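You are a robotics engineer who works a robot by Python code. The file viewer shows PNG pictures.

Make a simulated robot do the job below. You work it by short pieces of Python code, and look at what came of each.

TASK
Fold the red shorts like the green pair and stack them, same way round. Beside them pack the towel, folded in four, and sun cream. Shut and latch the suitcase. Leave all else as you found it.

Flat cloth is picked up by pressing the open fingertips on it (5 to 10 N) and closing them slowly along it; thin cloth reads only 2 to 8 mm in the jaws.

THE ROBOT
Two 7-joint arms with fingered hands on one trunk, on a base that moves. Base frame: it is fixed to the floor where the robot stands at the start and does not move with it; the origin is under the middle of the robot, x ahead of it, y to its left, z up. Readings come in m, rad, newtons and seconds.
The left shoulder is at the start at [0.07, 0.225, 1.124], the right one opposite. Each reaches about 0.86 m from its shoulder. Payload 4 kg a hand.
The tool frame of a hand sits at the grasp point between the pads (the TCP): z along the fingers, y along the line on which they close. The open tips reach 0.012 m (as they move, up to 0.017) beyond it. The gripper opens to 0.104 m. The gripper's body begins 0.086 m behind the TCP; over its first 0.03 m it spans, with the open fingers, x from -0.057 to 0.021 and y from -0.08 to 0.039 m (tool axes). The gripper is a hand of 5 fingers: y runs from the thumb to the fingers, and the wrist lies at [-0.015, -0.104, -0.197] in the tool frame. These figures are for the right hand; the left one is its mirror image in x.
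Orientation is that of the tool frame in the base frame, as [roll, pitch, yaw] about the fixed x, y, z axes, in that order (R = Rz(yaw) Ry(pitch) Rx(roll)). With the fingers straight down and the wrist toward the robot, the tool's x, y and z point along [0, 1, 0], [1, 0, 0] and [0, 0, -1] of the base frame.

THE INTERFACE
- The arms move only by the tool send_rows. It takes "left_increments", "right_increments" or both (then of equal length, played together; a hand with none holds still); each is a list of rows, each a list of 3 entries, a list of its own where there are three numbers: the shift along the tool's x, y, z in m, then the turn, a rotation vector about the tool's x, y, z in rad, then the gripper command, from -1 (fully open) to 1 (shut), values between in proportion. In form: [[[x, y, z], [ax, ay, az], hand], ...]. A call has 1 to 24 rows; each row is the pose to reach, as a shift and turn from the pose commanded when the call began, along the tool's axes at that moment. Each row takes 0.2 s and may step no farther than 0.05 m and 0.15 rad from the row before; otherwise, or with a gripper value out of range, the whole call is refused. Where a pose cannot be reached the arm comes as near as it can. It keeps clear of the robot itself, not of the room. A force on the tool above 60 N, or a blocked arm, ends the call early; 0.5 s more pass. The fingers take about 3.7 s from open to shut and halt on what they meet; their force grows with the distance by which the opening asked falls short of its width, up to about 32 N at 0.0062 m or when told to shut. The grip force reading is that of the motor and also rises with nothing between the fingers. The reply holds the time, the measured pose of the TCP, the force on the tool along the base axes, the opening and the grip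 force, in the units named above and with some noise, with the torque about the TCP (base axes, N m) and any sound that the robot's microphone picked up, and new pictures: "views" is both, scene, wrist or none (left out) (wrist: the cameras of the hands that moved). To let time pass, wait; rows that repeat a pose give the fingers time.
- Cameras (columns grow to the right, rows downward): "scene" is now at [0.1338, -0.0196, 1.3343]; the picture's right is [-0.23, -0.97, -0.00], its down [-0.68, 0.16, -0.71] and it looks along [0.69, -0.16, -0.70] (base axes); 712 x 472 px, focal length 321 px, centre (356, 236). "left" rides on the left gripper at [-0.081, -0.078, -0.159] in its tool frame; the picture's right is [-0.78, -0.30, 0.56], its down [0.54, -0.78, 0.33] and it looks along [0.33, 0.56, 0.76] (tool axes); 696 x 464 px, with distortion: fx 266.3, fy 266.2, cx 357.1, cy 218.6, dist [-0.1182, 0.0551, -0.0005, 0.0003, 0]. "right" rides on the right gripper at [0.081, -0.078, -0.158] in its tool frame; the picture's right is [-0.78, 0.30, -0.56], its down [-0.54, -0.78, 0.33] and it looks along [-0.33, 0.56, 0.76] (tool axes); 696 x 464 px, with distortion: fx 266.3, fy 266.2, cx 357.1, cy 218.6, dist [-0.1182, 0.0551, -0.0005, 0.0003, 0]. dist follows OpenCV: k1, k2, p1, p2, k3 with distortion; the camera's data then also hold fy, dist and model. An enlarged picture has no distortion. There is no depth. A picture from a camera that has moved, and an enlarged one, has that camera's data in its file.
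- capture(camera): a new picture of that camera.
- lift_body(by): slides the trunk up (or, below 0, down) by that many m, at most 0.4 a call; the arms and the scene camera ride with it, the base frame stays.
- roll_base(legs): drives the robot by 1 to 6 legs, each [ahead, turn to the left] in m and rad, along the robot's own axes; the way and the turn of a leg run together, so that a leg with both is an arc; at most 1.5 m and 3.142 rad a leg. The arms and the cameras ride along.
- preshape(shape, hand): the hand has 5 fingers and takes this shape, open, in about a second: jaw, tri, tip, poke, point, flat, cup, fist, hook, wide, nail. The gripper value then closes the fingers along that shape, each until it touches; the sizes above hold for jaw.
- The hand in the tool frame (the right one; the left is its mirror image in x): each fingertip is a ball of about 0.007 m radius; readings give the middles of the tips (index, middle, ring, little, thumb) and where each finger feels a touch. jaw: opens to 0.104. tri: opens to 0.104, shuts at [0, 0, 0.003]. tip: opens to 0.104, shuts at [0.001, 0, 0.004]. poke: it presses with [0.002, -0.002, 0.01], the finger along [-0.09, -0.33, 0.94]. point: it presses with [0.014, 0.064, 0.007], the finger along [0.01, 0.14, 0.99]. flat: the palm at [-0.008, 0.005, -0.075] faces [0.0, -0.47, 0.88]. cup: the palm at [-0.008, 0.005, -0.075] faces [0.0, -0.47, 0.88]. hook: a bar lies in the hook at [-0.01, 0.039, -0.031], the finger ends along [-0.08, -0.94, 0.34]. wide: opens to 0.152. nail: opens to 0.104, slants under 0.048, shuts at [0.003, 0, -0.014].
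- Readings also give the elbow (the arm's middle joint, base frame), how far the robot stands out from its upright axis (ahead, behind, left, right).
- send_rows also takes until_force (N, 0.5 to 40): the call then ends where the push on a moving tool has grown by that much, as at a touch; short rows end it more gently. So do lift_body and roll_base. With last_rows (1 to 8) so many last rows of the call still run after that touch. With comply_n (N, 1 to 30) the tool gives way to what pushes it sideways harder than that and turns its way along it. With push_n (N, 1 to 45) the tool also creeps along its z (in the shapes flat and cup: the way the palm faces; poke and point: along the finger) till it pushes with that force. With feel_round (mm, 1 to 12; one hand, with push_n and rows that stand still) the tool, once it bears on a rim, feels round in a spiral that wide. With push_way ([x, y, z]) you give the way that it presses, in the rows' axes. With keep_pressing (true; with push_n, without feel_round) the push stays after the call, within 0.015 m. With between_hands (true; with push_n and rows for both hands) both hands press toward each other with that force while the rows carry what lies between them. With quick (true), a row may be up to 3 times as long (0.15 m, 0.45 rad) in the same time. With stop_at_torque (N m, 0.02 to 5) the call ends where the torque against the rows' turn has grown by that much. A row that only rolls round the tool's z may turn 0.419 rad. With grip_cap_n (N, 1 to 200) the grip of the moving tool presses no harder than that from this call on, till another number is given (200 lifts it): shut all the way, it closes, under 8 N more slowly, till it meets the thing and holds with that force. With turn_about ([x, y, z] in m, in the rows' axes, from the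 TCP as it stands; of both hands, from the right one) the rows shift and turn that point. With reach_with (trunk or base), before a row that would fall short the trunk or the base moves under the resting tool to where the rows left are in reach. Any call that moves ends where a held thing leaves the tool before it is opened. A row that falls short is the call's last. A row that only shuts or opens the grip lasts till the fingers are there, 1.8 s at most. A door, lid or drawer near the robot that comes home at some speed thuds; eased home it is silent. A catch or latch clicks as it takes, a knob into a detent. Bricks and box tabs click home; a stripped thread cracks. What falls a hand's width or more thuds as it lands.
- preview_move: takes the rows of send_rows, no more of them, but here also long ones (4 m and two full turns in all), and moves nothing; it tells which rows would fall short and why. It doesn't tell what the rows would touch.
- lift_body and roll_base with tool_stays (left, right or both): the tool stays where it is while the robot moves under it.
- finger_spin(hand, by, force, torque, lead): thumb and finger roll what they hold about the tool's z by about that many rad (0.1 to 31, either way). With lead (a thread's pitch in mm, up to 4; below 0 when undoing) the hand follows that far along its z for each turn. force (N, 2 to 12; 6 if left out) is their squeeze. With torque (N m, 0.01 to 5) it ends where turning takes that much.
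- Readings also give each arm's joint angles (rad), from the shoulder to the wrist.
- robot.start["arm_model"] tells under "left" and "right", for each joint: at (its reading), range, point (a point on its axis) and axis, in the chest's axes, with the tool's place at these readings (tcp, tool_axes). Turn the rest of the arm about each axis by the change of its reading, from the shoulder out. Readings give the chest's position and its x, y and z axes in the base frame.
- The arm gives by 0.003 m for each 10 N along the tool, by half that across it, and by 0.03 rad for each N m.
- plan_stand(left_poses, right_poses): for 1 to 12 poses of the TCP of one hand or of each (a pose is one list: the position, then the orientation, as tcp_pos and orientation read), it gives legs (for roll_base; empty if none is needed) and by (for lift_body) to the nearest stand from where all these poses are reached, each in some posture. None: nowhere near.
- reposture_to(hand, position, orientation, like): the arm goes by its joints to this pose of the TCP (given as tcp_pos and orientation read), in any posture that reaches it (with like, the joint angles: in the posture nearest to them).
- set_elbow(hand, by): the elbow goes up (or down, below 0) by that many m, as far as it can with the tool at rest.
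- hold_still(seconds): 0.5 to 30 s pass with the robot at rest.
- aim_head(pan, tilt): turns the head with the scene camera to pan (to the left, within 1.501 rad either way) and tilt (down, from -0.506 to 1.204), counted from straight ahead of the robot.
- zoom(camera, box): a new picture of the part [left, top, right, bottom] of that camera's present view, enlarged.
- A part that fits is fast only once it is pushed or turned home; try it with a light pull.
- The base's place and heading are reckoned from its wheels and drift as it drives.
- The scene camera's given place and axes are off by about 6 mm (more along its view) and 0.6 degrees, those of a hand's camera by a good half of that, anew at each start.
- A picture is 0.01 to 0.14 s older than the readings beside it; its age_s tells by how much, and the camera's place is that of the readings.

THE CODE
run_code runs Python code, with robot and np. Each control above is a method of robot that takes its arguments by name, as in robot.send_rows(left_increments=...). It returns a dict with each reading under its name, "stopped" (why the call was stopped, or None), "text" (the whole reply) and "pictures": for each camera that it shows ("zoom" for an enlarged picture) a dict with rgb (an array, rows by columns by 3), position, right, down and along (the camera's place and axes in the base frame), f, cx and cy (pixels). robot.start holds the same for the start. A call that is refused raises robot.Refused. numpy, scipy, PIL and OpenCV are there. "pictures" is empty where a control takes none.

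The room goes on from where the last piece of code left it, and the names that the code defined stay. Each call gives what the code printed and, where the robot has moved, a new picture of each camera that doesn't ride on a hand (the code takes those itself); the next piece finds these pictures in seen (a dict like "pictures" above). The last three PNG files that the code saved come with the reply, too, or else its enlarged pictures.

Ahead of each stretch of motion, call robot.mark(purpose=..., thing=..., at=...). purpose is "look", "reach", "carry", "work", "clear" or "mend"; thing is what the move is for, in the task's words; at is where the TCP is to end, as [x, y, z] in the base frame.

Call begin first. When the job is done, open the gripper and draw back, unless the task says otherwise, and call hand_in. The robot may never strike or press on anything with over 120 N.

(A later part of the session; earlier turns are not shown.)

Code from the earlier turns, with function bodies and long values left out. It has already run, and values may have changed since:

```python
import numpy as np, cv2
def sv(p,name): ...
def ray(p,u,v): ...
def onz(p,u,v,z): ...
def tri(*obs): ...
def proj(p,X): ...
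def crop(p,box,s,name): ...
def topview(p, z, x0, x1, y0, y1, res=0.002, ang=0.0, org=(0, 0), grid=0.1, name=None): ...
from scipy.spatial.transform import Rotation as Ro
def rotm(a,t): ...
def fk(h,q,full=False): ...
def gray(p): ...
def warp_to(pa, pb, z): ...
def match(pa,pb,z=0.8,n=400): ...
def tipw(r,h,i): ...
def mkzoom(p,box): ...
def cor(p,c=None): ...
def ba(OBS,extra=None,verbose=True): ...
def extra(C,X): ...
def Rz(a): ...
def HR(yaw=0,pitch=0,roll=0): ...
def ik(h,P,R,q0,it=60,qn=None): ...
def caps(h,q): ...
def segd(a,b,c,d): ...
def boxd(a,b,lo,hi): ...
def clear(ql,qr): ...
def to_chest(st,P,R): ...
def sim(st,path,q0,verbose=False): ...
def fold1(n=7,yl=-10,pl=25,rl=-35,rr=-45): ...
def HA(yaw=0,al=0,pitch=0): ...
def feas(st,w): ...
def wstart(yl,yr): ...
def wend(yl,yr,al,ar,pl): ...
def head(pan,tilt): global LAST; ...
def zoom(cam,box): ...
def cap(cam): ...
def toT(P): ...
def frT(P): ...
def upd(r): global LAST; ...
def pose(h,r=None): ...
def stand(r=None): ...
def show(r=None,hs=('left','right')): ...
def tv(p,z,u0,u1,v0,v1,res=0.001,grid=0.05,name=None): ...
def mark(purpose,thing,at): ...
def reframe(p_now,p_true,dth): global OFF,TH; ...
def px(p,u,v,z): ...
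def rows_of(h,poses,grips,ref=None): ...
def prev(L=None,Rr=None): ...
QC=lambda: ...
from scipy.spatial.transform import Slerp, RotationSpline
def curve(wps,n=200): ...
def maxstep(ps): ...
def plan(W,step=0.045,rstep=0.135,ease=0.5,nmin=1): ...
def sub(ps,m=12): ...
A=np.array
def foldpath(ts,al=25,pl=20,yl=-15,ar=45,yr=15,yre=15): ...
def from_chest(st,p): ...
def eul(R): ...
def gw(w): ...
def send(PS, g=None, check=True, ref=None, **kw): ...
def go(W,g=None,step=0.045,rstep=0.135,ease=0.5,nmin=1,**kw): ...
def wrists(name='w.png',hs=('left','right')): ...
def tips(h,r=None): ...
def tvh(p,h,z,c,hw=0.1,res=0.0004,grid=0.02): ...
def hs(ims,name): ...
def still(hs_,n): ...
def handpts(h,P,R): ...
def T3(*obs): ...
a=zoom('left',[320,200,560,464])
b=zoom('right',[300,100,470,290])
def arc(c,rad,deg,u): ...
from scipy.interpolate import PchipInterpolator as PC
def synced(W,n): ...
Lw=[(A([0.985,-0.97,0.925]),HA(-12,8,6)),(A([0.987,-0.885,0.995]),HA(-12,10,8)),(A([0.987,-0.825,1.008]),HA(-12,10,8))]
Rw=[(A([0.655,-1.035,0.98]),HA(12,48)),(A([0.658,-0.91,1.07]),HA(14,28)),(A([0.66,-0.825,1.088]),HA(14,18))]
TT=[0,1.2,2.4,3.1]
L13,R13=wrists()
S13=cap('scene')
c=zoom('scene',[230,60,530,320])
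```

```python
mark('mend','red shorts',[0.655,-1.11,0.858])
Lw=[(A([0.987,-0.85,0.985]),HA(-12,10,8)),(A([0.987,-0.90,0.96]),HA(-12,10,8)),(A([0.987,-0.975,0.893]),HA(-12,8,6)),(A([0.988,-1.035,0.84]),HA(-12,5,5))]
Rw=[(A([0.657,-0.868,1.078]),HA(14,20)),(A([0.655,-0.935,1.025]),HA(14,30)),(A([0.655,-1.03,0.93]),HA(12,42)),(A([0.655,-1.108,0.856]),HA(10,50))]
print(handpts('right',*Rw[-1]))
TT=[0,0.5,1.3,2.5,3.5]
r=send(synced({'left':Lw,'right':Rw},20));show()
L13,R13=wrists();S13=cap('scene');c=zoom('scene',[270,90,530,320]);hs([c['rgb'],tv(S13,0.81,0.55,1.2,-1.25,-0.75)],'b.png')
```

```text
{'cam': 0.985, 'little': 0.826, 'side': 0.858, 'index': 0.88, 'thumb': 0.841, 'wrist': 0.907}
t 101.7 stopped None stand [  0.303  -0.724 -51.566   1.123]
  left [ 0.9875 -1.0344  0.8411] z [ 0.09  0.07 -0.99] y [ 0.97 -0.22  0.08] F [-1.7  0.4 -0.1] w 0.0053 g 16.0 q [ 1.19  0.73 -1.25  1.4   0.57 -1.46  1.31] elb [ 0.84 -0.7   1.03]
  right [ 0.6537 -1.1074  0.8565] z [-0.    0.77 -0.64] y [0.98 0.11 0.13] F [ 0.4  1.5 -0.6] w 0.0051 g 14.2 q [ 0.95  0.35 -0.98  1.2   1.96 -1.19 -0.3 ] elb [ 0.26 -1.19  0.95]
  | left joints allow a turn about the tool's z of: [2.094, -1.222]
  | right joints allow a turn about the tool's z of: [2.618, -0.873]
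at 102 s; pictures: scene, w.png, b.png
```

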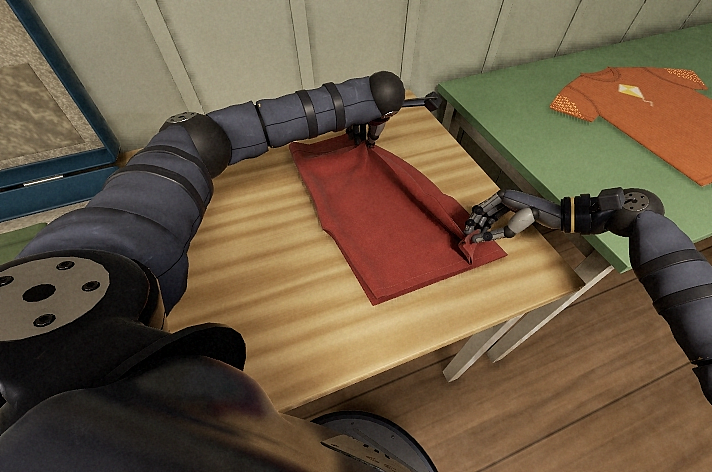

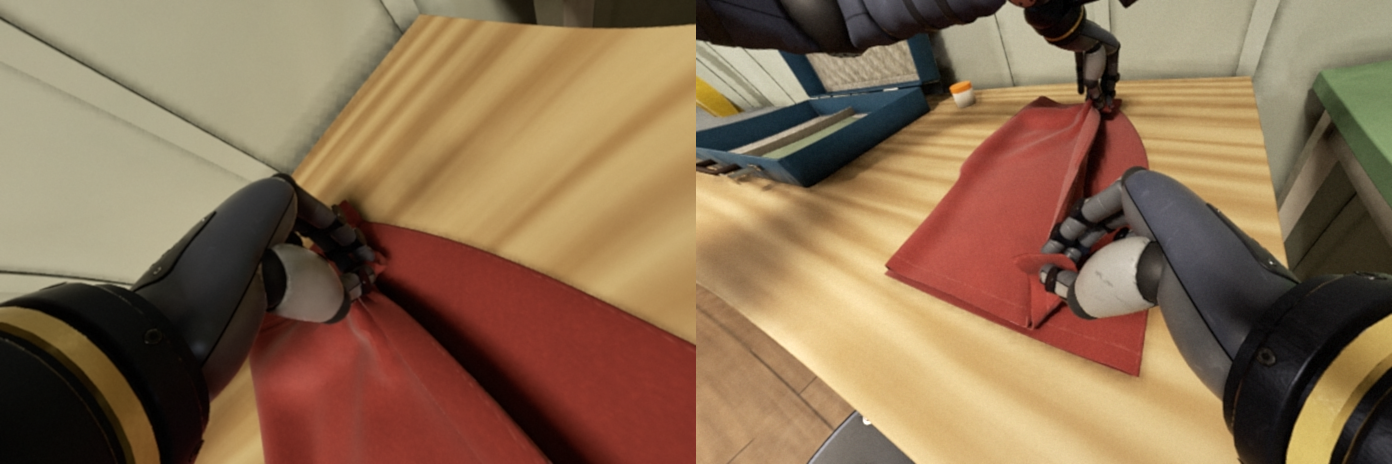

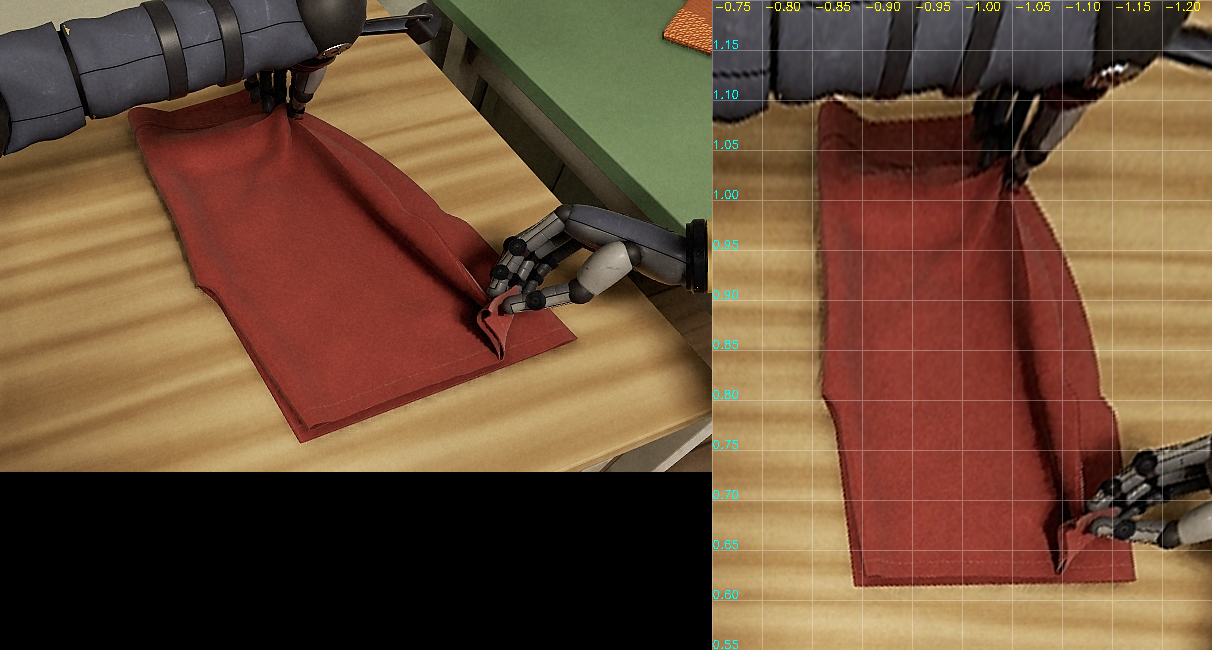

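```python
eL=(A([0.992,-1.052,0.825]),HA(-12,3,3));eR=(A([0.655,-1.132,0.847]),HA(10,54));print(handpts('right',*eR))
r=go({'left':[eL],'right':[eR]},step=0.01)
mark('clear','red shorts',[0.66,-1.16,0.93])
r=send(still(('left','right'),1),g={'left':gw(0.075),'right':gw(0.055)},check=False);show()
r=go({'left':[(A([0.995,-1.06,0.87]),HA(-12,3,3)),(A([0.96,-1.02,0.96]),HA(-12,0,3))],'right':[(A([0.655,-1.165,0.875]),HA(10,54)),(A([0.68,-1.16,0.95]),HA(10,20))]},step=0.03);show()
L13,R13=wrists();S13=cap('scene');c=zoom('scene',[270,90,530,320]);hs([c['rgb'],tv(S13,0.81,0.55,1.2,-1.25,-0.75)],'b.png')
```

```text
{'cam': 0.97, 'little': 0.814, 'side': 0.843, 'index': 0.871, 'thumb': 0.832, 'wrist': 0.886}
t 105.2 stopped None stand [  0.303  -0.724 -51.566   1.123]
  left [ 0.9925 -1.0524  0.8244] z [ 0.05  0.04 -1.  ] y [ 0.98 -0.21  0.04] F [ 0.2  0.3 -0.6] w 0.0492 g 1.4 q [ 1.18  0.68 -1.24  1.28  0.59 -1.4   1.3 ] elb [ 0.83 -0.72  1.03]
  right [ 0.6544 -1.1335  0.8465] z [-0.    0.81 -0.59] y [0.99 0.1  0.13] F [-1.3 -0.2 -0.9] w 0.0543 g 0.1 q [ 0.96  0.3  -0.94  1.01  2.02 -1.28 -0.4 ] elb [ 0.27 -1.18  0.95]
  | left joints allow a turn about the tool's z of: [1.92, -1.047]
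  | right joints allow a turn about the tool's z of: [2.443, -0.524]
t 107.3 stopped None stand [  0.303  -0.724 -51.566   1.124]
  left [ 0.9597 -1.0203  0.9601] z [ 0.05 -0.   -1.  ] y [ 0.98 -0.21  0.05] F [1.2 0.7 0. ] w 0.0766 g 0.1 q [ 1.34  0.82 -1.15  1.6   0.73 -1.67  1.28] elb [ 0.85 -0.68  1.08]
  right [ 0.6805 -1.1604  0.9501] z [-0.    0.34 -0.94] y [0.98 0.17 0.06] F [-1.7 -0.  -0.3] w 0.0543 g 0.1 q [ 1.3   0.36 -1.1   1.3   1.67 -1.22 -0.15] elb [ 0.28 -1.22  1.05]
  | left joints allow a turn about the tool's z of: [2.443, -1.745]
  | right joints allow a turn about the tool's z of: [2.618, -1.047]
at 107 s; pictures: scene, w.png, b.png
```

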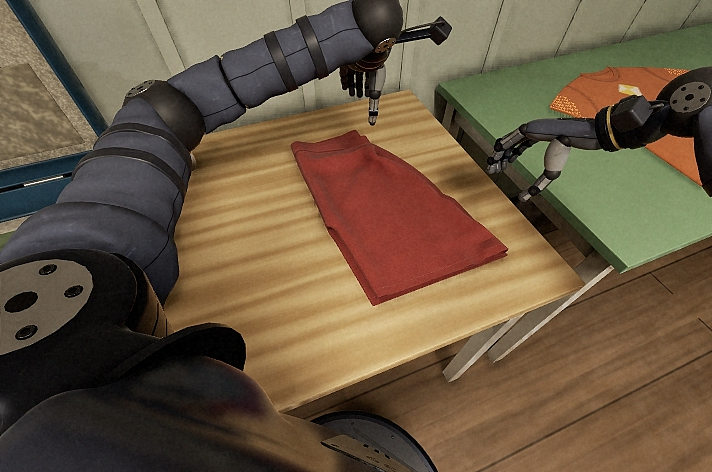

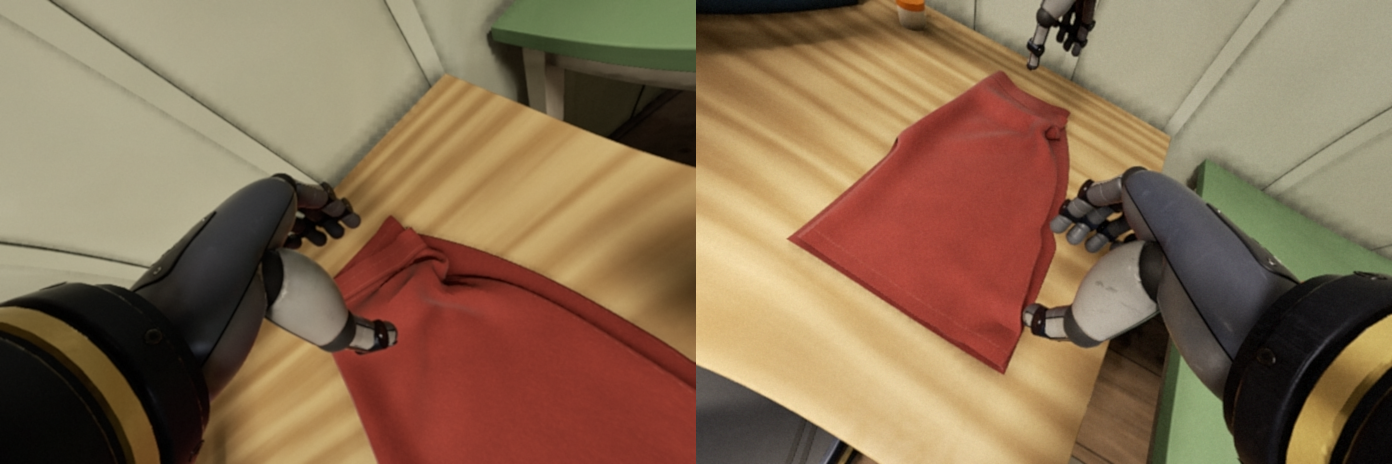

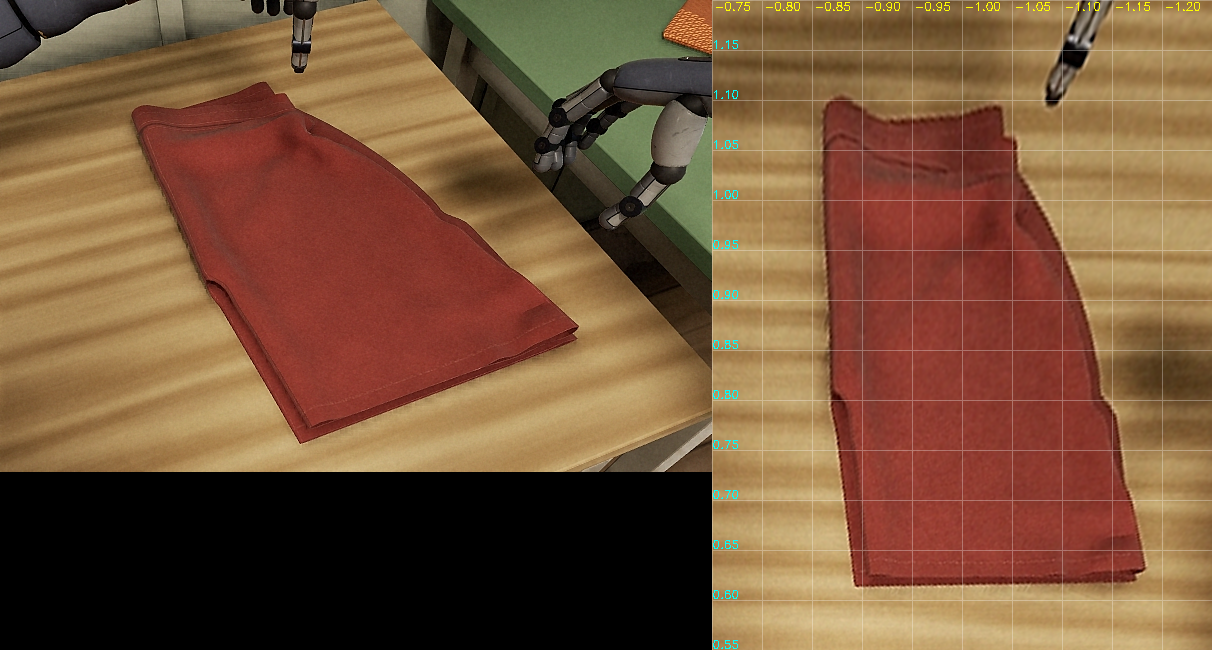

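```python
mark('reach','red shorts',[0.814,-1.104,0.83])
gL=(A([0.814,-0.91,0.838]),HA(-9,0,1.3));gR=(A([0.814,-1.104,0.838]),HA(9,0,1.3))
r=go({'left':[(A([0.86,-0.925,0.92]),HA(-10,0,2)),gL],'right':[(A([0.77,-1.125,0.905]),HA(9,5,1)),gR]},g={'left':gw(0.088),'right':gw(0.088)},step=0.03)
if r:
    show();L14,R14=wrists();hs([tvh(L14,'left',0.811,(0.82,-0.93)),tvh(R14,'right',0.811,(0.82,-1.09))],'a.png')
```

```text
t 110.2 stopped None stand [  0.303  -0.724 -51.566   1.124]
  left [ 0.8141 -0.9119  0.8368] z [ 0.02 -0.01 -1.  ] y [ 0.99 -0.16  0.02] F [-0.2  1.2 -0.2] w 0.089 g 0.0 q [ 1.02  1.03 -1.28  2.24  0.59 -1.78  1.83] elb [ 0.84 -0.6   1.03]
  right [ 0.8146 -1.1035  0.8386] z [ 0.03  0.01 -1.  ] y [0.99 0.16 0.03] F [-1.5 -1.3  0.3] w 0.0879 g 0.1 q [ 1.33 -0.05 -1.46  0.95  1.36 -0.86 -0.08] elb [ 0.4  -1.15  1.05]
  | left joints allow a turn about the tool's z of: [4.712, -1.047]
  | right joints allow a turn about the tool's z of: [1.396, -0.524]
at 110 s; pictures: scene, w.png, a.png
```

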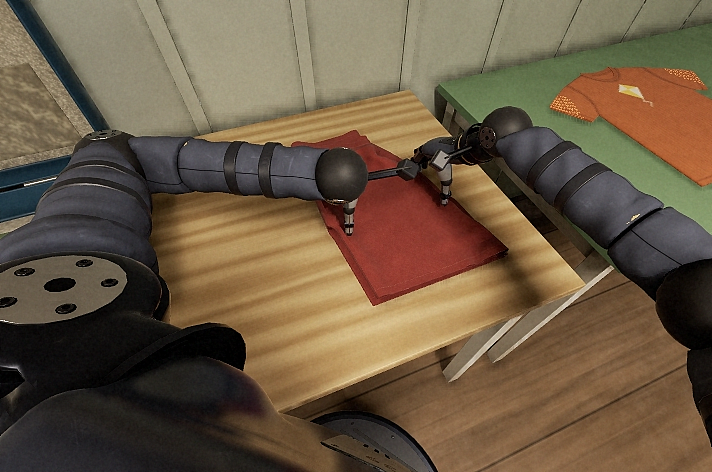

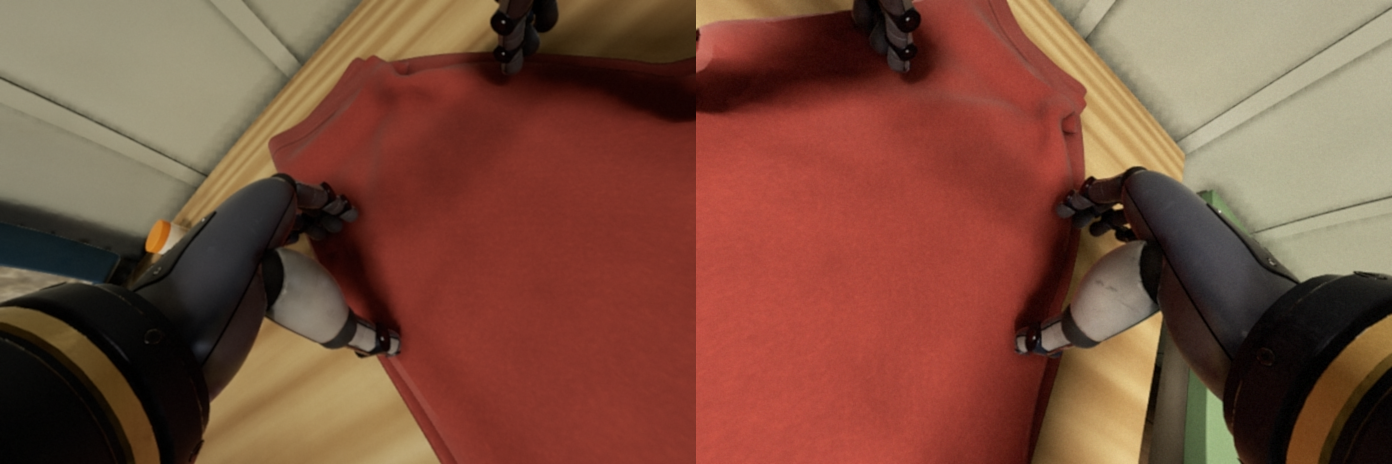

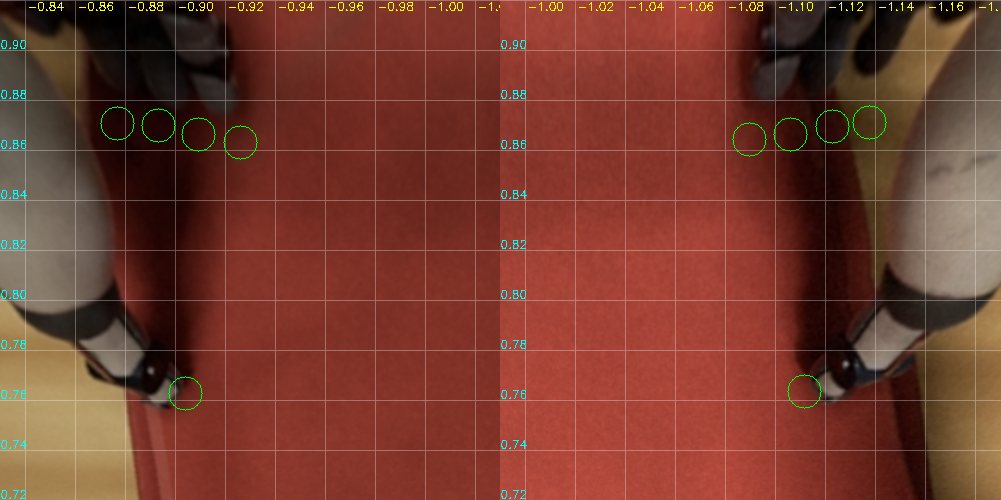

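```python
r=go({'left':[(A([0.814,-0.915,0.823]),HA(-9,0,1.3))],'right':[(A([0.814,-1.106,0.823]),HA(9,0,1.3))]},step=0.01)
mark('work','red shorts',[0.814,-1.106,0.815])
r=send(still(('left','right'),6),push_n=8,check=False);show()
gl=list(np.linspace(gw(0.088),1,11)[1:])
r=send(still(('left','right'),10),g={'left':gl,'right':gl},push_n=8,check=False,grip_cap_n=20);show()
L14,R14=wrists();c=zoom('scene',[270,90,530,320]);sv(c,'a.png')
```

```text
t 112.8 stopped None stand [  0.303  -0.724 -51.566   1.124]
  left [ 0.8139 -0.9145  0.8149] z [ 0.02 -0.   -1.  ] y [ 0.99 -0.16  0.02] F [0.5 0.3 5.1] w 0.0851 g 0.2 q [ 0.98  1.01 -1.3   2.2   0.55 -1.75  1.83] elb [ 0.84 -0.6   1.02]
  right [ 0.8144 -1.1059  0.8148] z [ 0.03 -0.   -1.  ] y [0.99 0.16 0.02] F [-1.1 -0.6  5. ] w 0.0867 g 0.0 q [ 1.3  -0.07 -1.46  0.9   1.34 -0.83 -0.12] elb [ 0.4  -1.14  1.04]
  | left joints allow a turn about the tool's z of: [4.712, -1.222]
  | right joints allow a turn about the tool's z of: [1.222, -0.524]
t 118.5 stopped None stand [  0.303  -0.724 -51.566   1.124]
  left [ 0.8143 -0.9151  0.8147] z [ 0.03 -0.01 -1.  ] y [ 0.99 -0.16  0.03] F [ 1.  -0.   9.1] w 0.0145 g 20.2 q [ 0.98  1.01 -1.3   2.19  0.54 -1.75  1.83] elb [ 0.83 -0.6   1.02]
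  right [ 0.8154 -1.1041  0.8152] z [ 0.03 -0.   -1.  ] y [0.99 0.16 0.03] F [0.9 0.1 8.8] w 0.0156 g 19.8 q [ 1.29 -0.07 -1.46  0.91  1.34 -0.83 -0.12] elb [ 0.4  -1.14  1.04]
  | left joints allow a turn about the tool's z of: [4.712, -1.222]
  | right joints allow a turn about the tool's z of: [1.222, -0.524]
at 119 s; pictures: scene, w.png, a.png
```

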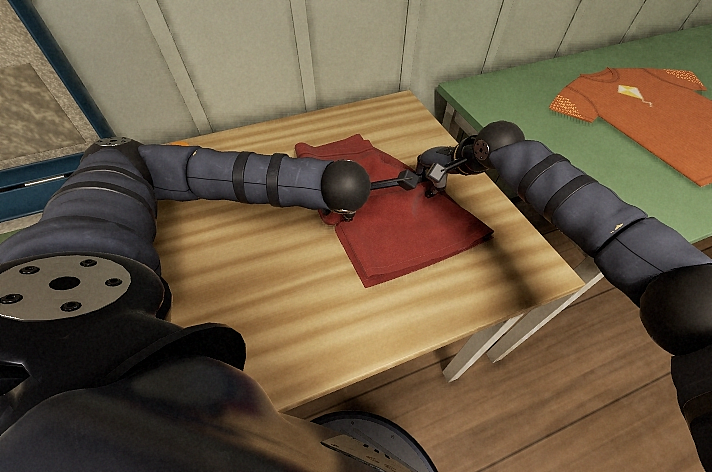

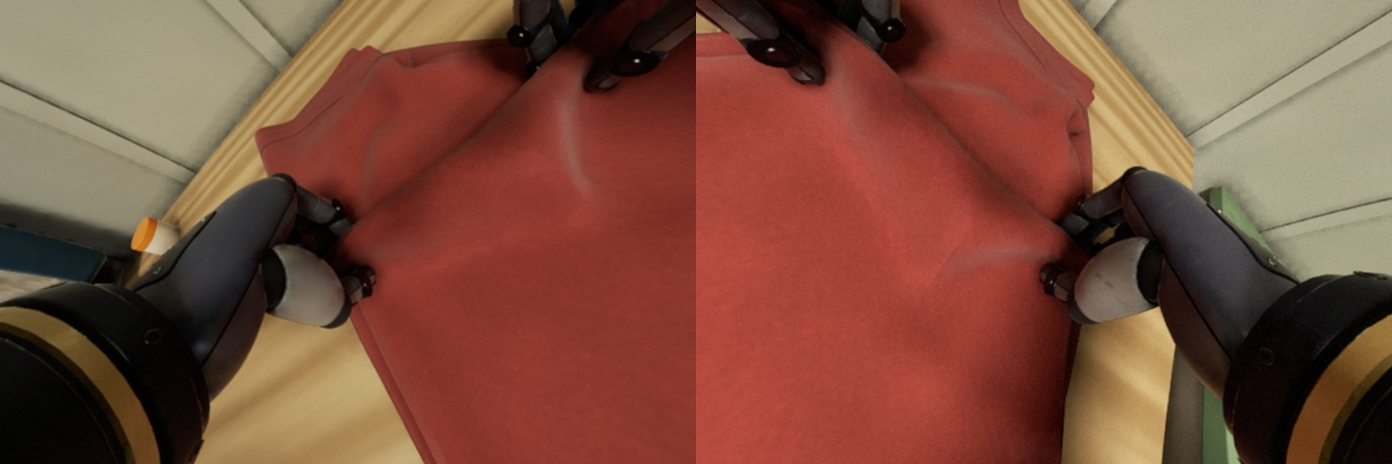

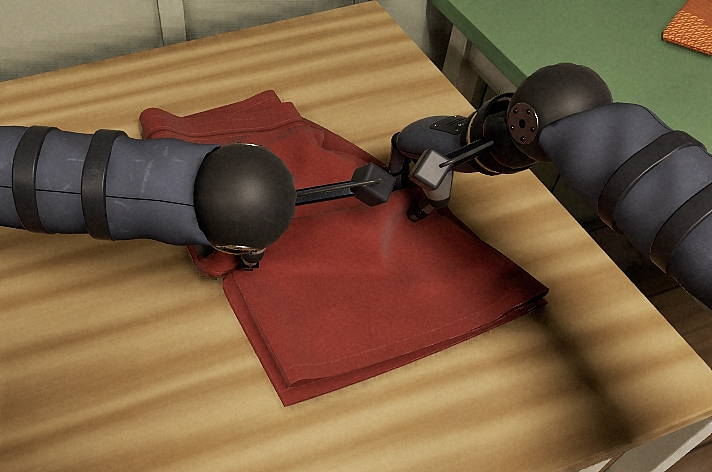

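```python
mark('carry','red shorts',[0.80,-1.10,1.14])
PL,PR=pose('left')[0],pose('right')[0]
r=go({'left':[(A([0.812,-0.915,0.94]),HA(-9,0,8))],'right':[(A([0.812,-1.105,0.94]),HA(9,0,8))]},step=0.02,ease=0.8);show()
L14,R14=wrists();c=zoom('scene',[270,70,530,320]);sv(c,'a.png')
```

```text
t 121.0 stopped None stand [  0.303  -0.724 -51.566   1.125]
  left [ 0.8125 -0.9151  0.9344] z [ 0.13 -0.02 -0.99] y [ 0.98 -0.15  0.13] F [-1.1 -0.1 -1.9] w 0.0055 g 20.3 q [ 1.25  1.   -1.24  2.33  0.72 -2.01  1.8 ] elb [ 0.85 -0.62  1.07]
  right [ 0.8129 -1.1072  0.9336] z [ 0.12  0.03 -0.99] y [0.98 0.15 0.12] F [-0.4 -0.6 -2. ] w 0.0108 g 20.0 q [ 1.45  0.03 -1.39  1.11  1.39 -0.9   0.  ] elb [ 0.38 -1.17  1.09]
  | left joints allow a turn about the tool's z of: [4.712, -1.047]
  | right joints allow a turn about the tool's z of: [1.571, -0.698]
at 121 s; pictures: scene, w.png, a.png
```

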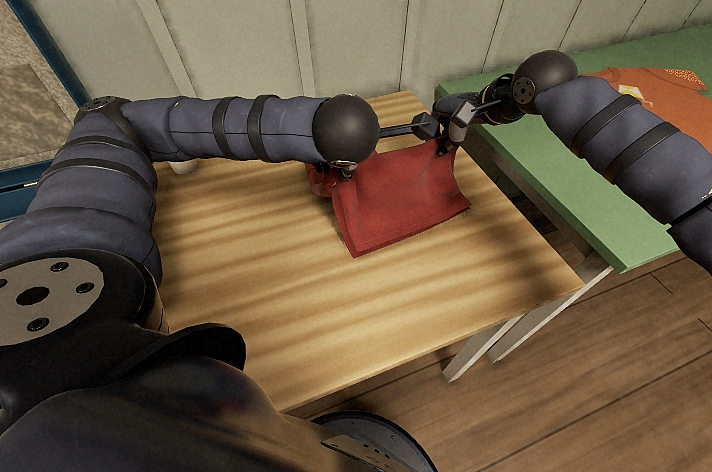

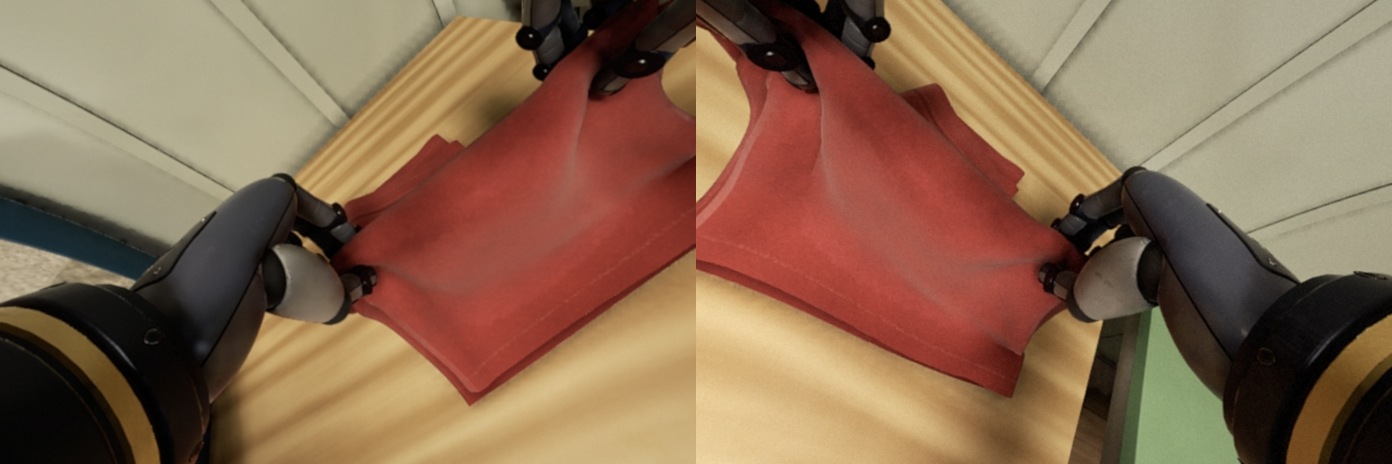

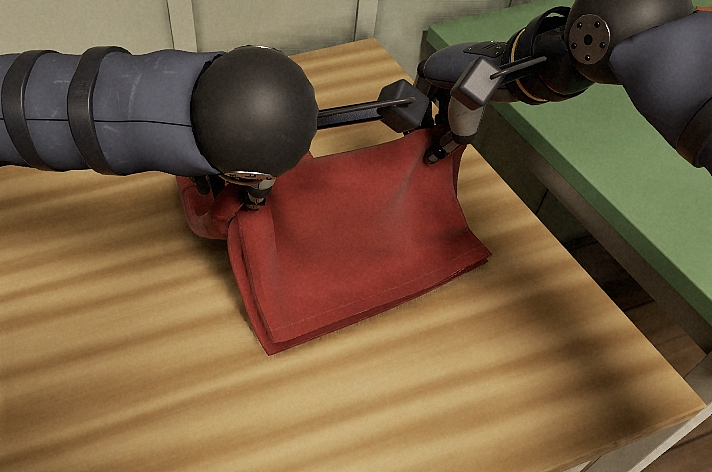

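```python
r=upd(robot.lift_body(by=0.22));show()
def pair(c,yaw,pitch,sep,toe=9):
    d=Rz(np.radians(yaw))@A([0,sep/2,0]);c=A(c,float)
    return (c+d,HA(yaw-toe,0,pitch)),(c-d,HA(yaw+toe,0,pitch))
def pairpath(keys,n=None,step=0.035,ease=0.7,toe=9):
    # keys: rows of [u,v,z,yaw,pitch,sep]
    K=A(keys,float);d=np.maximum.reduce([np.linalg.norm(np.diff(K[:,:3],axis=0),axis=1)+np.abs(np.diff(K[:,3]))*np.pi/180*K[0,5]/2,np.hypot(np.diff(K[:,3]),np.diff(K[:,4]))*np.pi/180*0.3,np.abs(np.diff(K[:,5]))])+1e-4
    t=np.r_[0,np.cumsum(d)];f=PC(t,K);n=n or int(np.ceil(t[-1]/step*(1+0.5*ease)))
    x=np.linspace(0,1,n+1)[1:];s=((1-ease)*x+ease*(3*x*x-2*x**3))*t[-1]
    ps=[pair(k[:3],k[3],k[4],k[5],toe) for k in f(s)]
    return {'left':[p[0] for p in ps],'right':[p[1] for p in ps]}
def pairnow():
    (pl,Rl),(pr,Rr_)=pose('left'),pose('right');d=pl-pr
    return [*((pl+pr)/2),np.degrees(np.arctan2(-d[0],d[1])),np.degrees(np.arccos(-(Rl[2,2]+Rr_[2,2])/2)),np.linalg.norm(d[:2])]
k0=pairnow();print(k0);s1=stand()
c=from_chest(s1,A([0.53,0.02,0]));c[2]=1.16
r=send(pairpath([k0,[*c,s1[2]-5,14,0.19]],step=0.03));show()
L14,R14=wrists()
```

```text
t 124.4 stopped None stand [  0.303  -0.724 -51.566   1.342]
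  left [ 0.8132 -0.9162  1.1539] z [ 0.13 -0.02 -0.99] y [ 0.98 -0.15  0.13] F [ 0.7 -0.5 -1.3] w 0.0053 g 19.8 q [ 1.27  1.   -1.25  2.32  0.73 -2.01  1.8 ] elb [ 0.85 -0.62  1.29]
  right [ 0.8136 -1.1076  1.1525] z [ 0.12  0.02 -0.99] y [0.98 0.15 0.13] F [-0.9 -0.1 -1.9] w 0.0108 g 19.7 q [ 1.46  0.04 -1.41  1.12  1.4  -0.89  0.01] elb [ 0.38 -1.17  1.31]
[np.float64(0.8134136796303073), np.float64(-1.0119125634032948), np.float64(1.1532), np.float64(0.10320075141875518), np.float64(7.458302935806442), np.float64(0.19142896854969463)]
t 128.2 stopped None stand [  0.303  -0.724 -51.566   1.342]
  left [ 0.7272 -1.0738  1.1602] z [ 0.1  -0.22 -0.97] y [ 0.4  -0.88  0.24] F [-0.2 -0.  -2.1] w 0.0041 g 20.1 q [ 1.3   0.84 -1.32  2.18  0.66 -1.28  1.12] elb [ 0.85 -0.67  1.28]
  right [ 0.568  -1.1788  1.1617] z [ 0.16 -0.18 -0.97] y [ 0.65 -0.72  0.24] F [ 0.4  0.4 -0.9] w 0.0085 g 19.6 q [ 1.42  0.65 -1.46  2.19  0.6  -1.54  1.44] elb [ 0.2  -1.25  1.3 ]
  | left joints allow a turn about the tool's z of: [3.84, -1.92]
  | right joints allow a turn about the tool's z of: [1.571, -4.189]
at 129 s; pictures: scene, w.png
```

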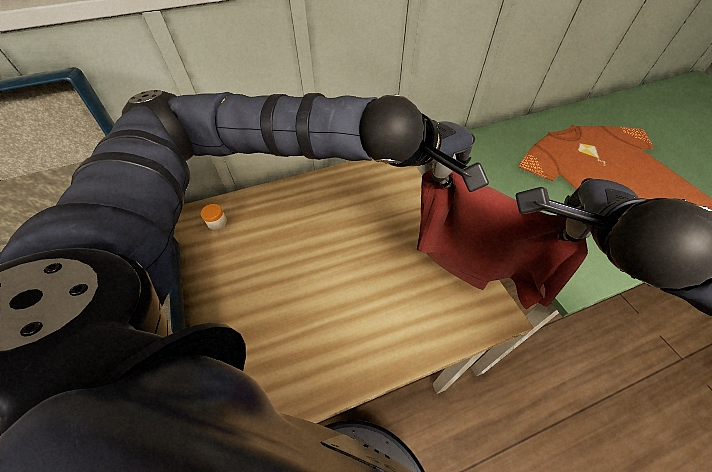

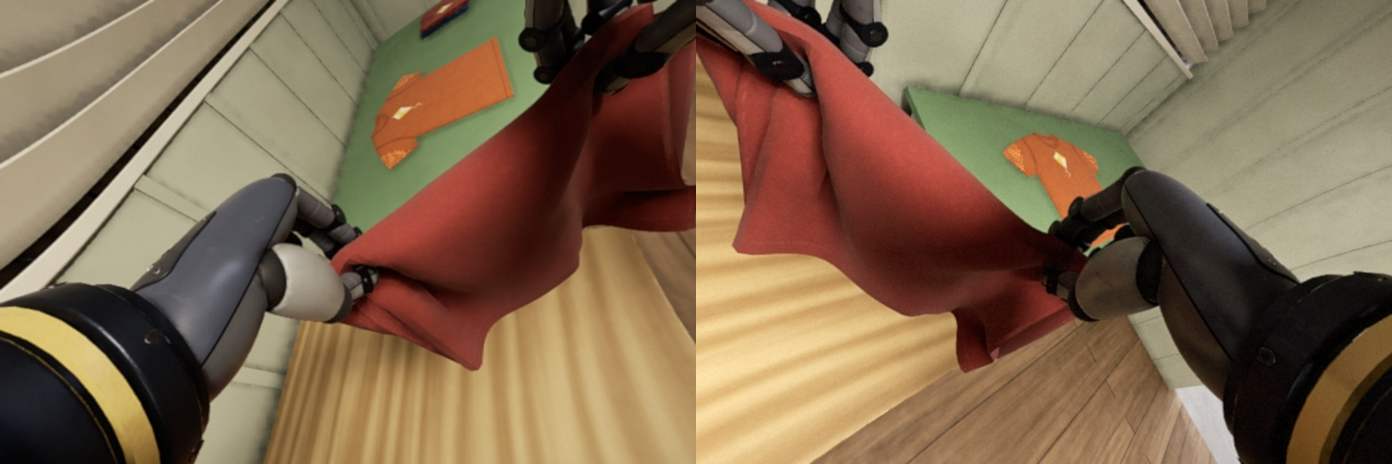

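```python
mark('carry','red shorts',[0.82,-0.38,1.16])
r=upd(robot.roll_base(legs=[[-0.33,0],[0,np.radians(62-stand()[2])],[0.245,np.radians(-57)]]));show()
S15=head(0.05,0.8);L15,R15=wrists()
hs([tv(S15,0.872,0.55,1.25,-0.7,0.3,res=0.0012,grid=0.1)],'a.png')
```

```text
t 139.1 stopped None stand [ 0.297 -0.341  5.329  1.342]
  left [ 0.8217 -0.1766  1.1595] z [ 0.24 -0.04 -0.97] y [ 0.96 -0.15  0.24] F [ 0.6  1.2 -2.1] w 0.0039 g 20.1 q [ 1.3   0.84 -1.31  2.18  0.66 -1.29  1.12] elb [0.55 0.14 1.28]
  right [ 0.8226 -0.3668  1.1616] z [ 0.24  0.04 -0.97] y [0.96 0.16 0.24] F [ 0.3 -0.6 -1.7] w 0.0055 g 20.1 q [ 1.42  0.65 -1.46  2.2   0.6  -1.55  1.44] elb [ 0.68 -0.71  1.3 ]
at 142 s; pictures: scene, w.png, a.png
```

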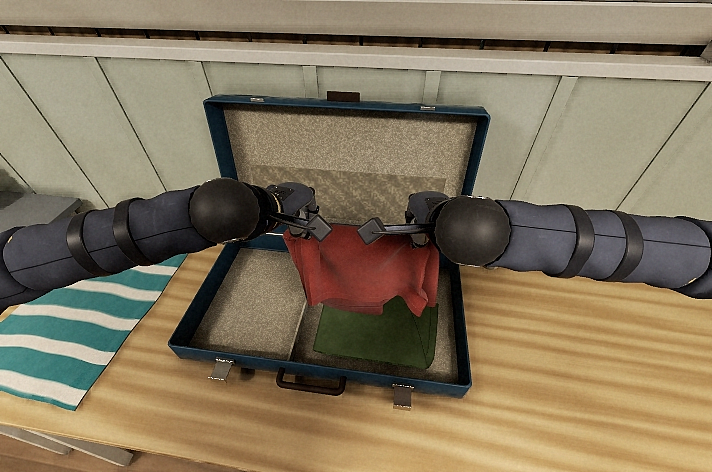

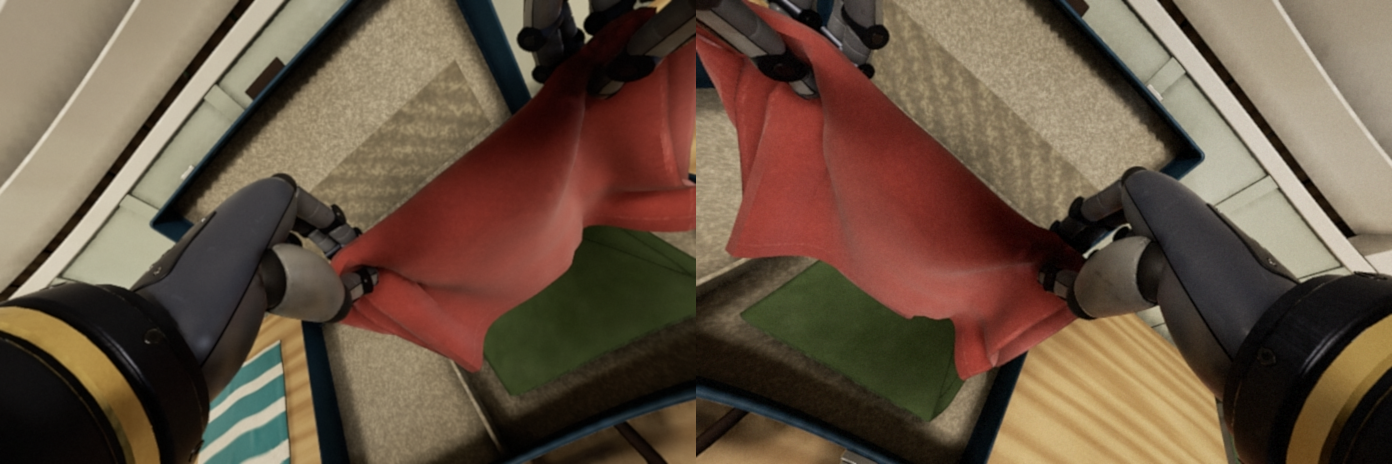

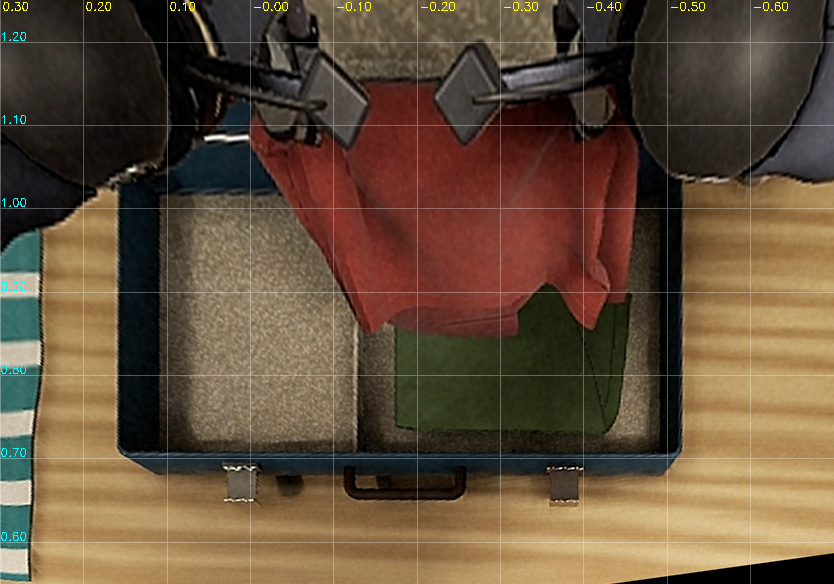

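```python
Zf=zoom('scene',[290,280,480,415]);Zg=zoom('scene',[190,80,370,200]);Zh=zoom('scene',[330,80,510,200])
hs([Zg['rgb'],Zh['rgb']],'b.png')
print('green NL',px(S15,314,351,0.815),T3((S15,314,351),(L15,513,394),(R15,741-696,316)),'NR',px(S15,428,369,0.815),T3((S15,428,369),(R15,928-696,421)))
print('rim FL',px(S15,168,345,0.872),'FR',px(S15,471,385,0.872))
print('lid TL',T3((S15,204,100),(L15,151,223)),'TR',T3((S15,490,114),(R15,1204-696,155)),'tab',T3((S15,344,96),(L15,264,77)))
hs([Zf['rgb'],tv(Zf,0.815,0.66,0.95,-0.55,-0.08,res=0.0007,grid=0.05)],'a.png')
```

```text
green NL [ 0.7616 -0.1666  0.815 ] (array([ 0.7599, -0.1675,  0.8203]), array([0.0006, 0.002 , 0.0017])) NR [ 0.7546 -0.4382  0.815 ] (array([ 0.7547, -0.4369,  0.8129]), array([0.0018, 0.0018]))
rim FL [0.7056 0.154  0.872 ] FR [ 0.7082 -0.5164  0.872 ]
lid TL (array([1.1553, 0.1541, 1.2439]), array([0.0006, 0.0006])) TR (array([ 1.1589, -0.5167,  1.2439]), array([0.0018, 0.0018])) tab (array([ 1.1899, -0.1839,  1.2551]), array([0.001, 0.001]))
at 145 s; pictures: b.png, a.png
```

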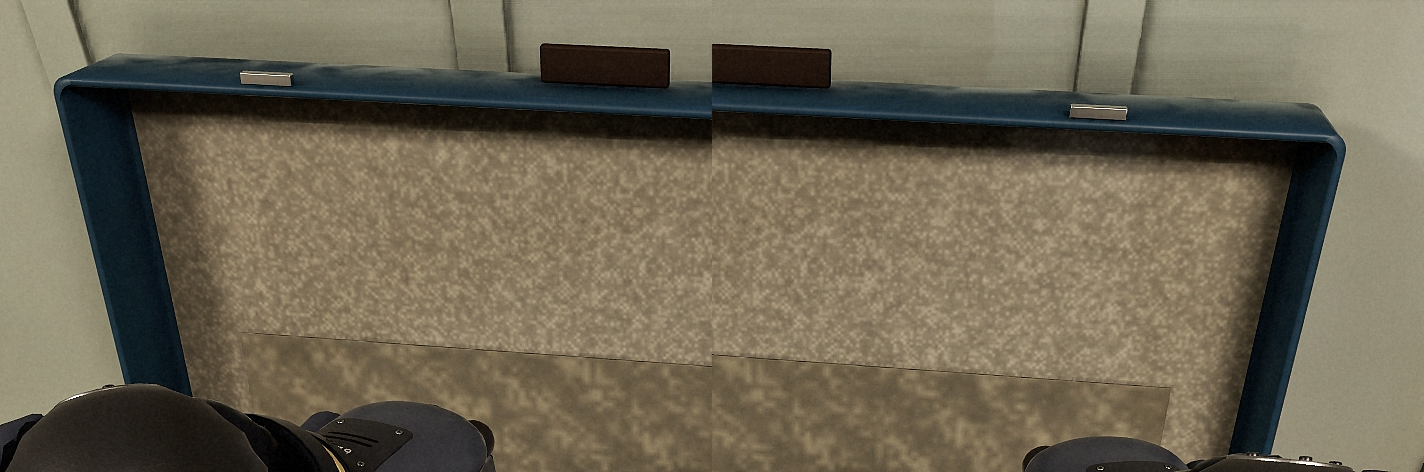

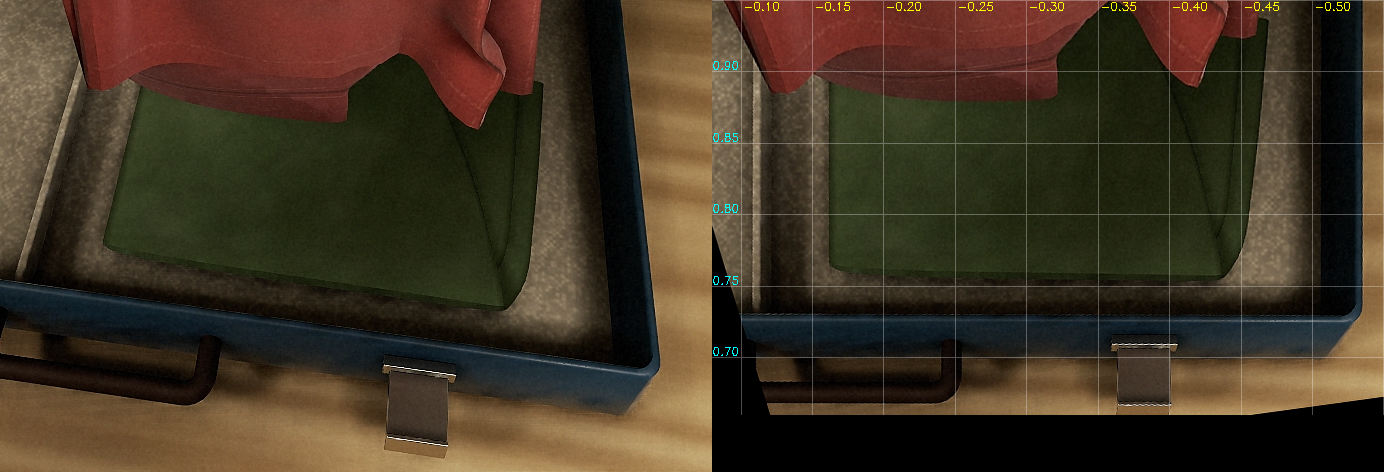

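```python
mark('carry','red shorts',[0.805,-0.407,0.842])
k0=pairnow();print(k0)
r=send(pairpath([k0,[0.96,-0.30,1.15,0,24,0.197],[1.05,-0.308,1.10,0,28,0.199],[1.052,-0.308,1.055,0,28,0.199],[0.995,-0.308,0.99,0,28,0.199]],step=0.025));show()
L16,R16=wrists();S16=cap('scene');c=zoom('scene',[260,190,480,390]);sv(c,'a.png')
```

```text
[np.float64(0.8218394109800984), np.float64(-0.2713866846851901), np.float64(1.1606999999999998), np.float64(0.2987054871958672), np.float64(13.957407310674123), np.float64(0.19017352602294568)]
t 150.0 stopped None stand [ 0.297 -0.341  5.329  1.342]
  left [ 0.9945 -0.209   0.9899] z [ 0.46 -0.08 -0.88] y [ 0.87 -0.14  0.47] F [-0.  -3.1 -0.8] w 0.0037 g 20.1 q [ 0.95  0.45 -1.3   1.36  0.   -0.67  1.22] elb [0.59 0.04 1.17]
  right [ 0.9949 -0.4063  0.9901] z [ 0.46  0.07 -0.88] y [0.87 0.14 0.47] F [0.9 2.4 0.2] w 0.0053 g 20.2 q [ 1.05  0.58 -1.52  1.5  -0.06 -0.86  1.54] elb [ 0.65 -0.7   1.2 ]
  | left joints allow a turn about the tool's z of: [1.92, -2.269]
  | right joints allow a turn about the tool's z of: [2.618, -5.934]
at 151 s; pictures: scene, w.png, a.png
```

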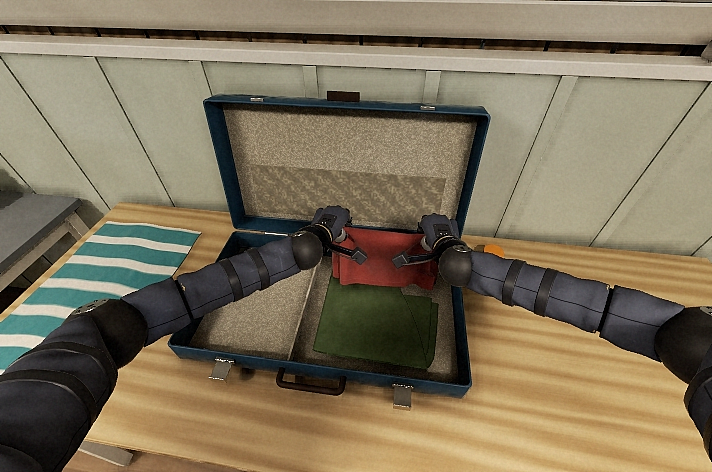

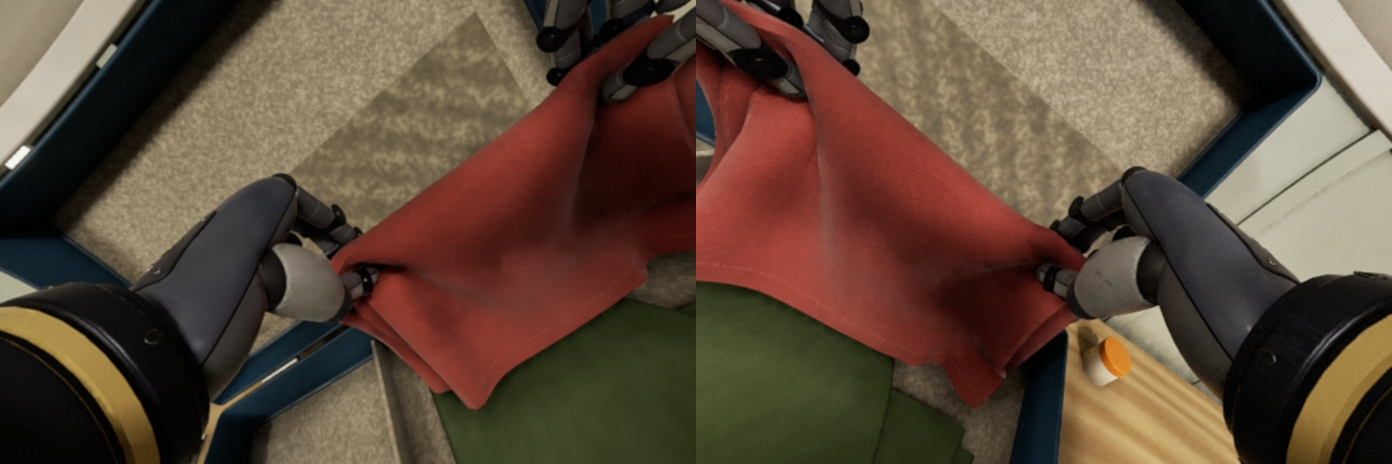

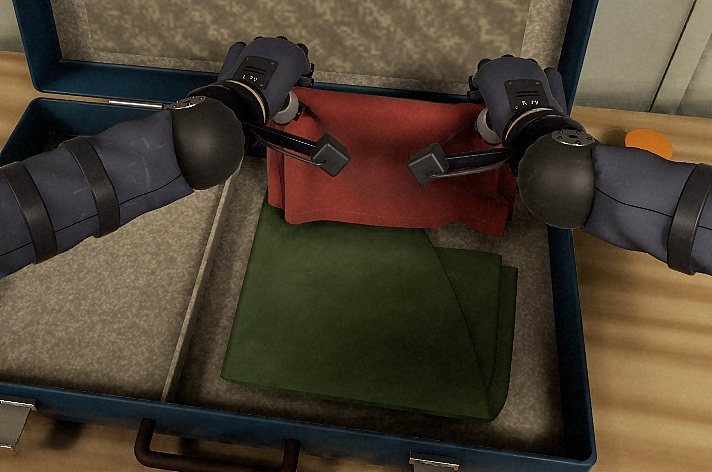

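```python
k0=[0.995,-0.308,0.99,0,28,0.199]
r=send(pairpath([k0,[0.955,-0.306,0.962,0,28,0.199],[0.808,-0.305,0.845,0,21,0.198]],step=0.02,ease=0.5));show()
L16,R16=wrists();S16=cap('scene');c=zoom('scene',[270,230,480,410]);hs([c['rgb'],tv(c,0.828,0.68,1.12,-0.55,-0.08,res=0.0009)],'a.png')
```

```text
t 154.4 stopped None stand [ 0.297 -0.341  5.329  1.343]
  left [ 0.8093 -0.2072  0.8471] z [ 0.36 -0.05 -0.93] y [ 0.92 -0.15  0.36] F [ 2.1 -3.   1.6] w 0.0037 g 20.3 q [ 0.5   0.59 -1.31  1.65 -0.41 -0.8   1.43] elb [0.47 0.07 1.1 ]
  right [ 0.8087 -0.4052  0.8459] z [ 0.36  0.06 -0.93] y [0.92 0.15 0.36] F [2.2 2.4 2. ] w 0.0053 g 20.4 q [ 0.67  0.63 -1.61  1.72 -0.42 -1.07  1.75] elb [ 0.58 -0.72  1.12]
  | left joints allow a turn about the tool's z of: [5.585, -2.094]
  | right joints allow a turn about the tool's z of: [2.618, -5.76]
at 154 s; pictures: scene, w.png, a.png
```

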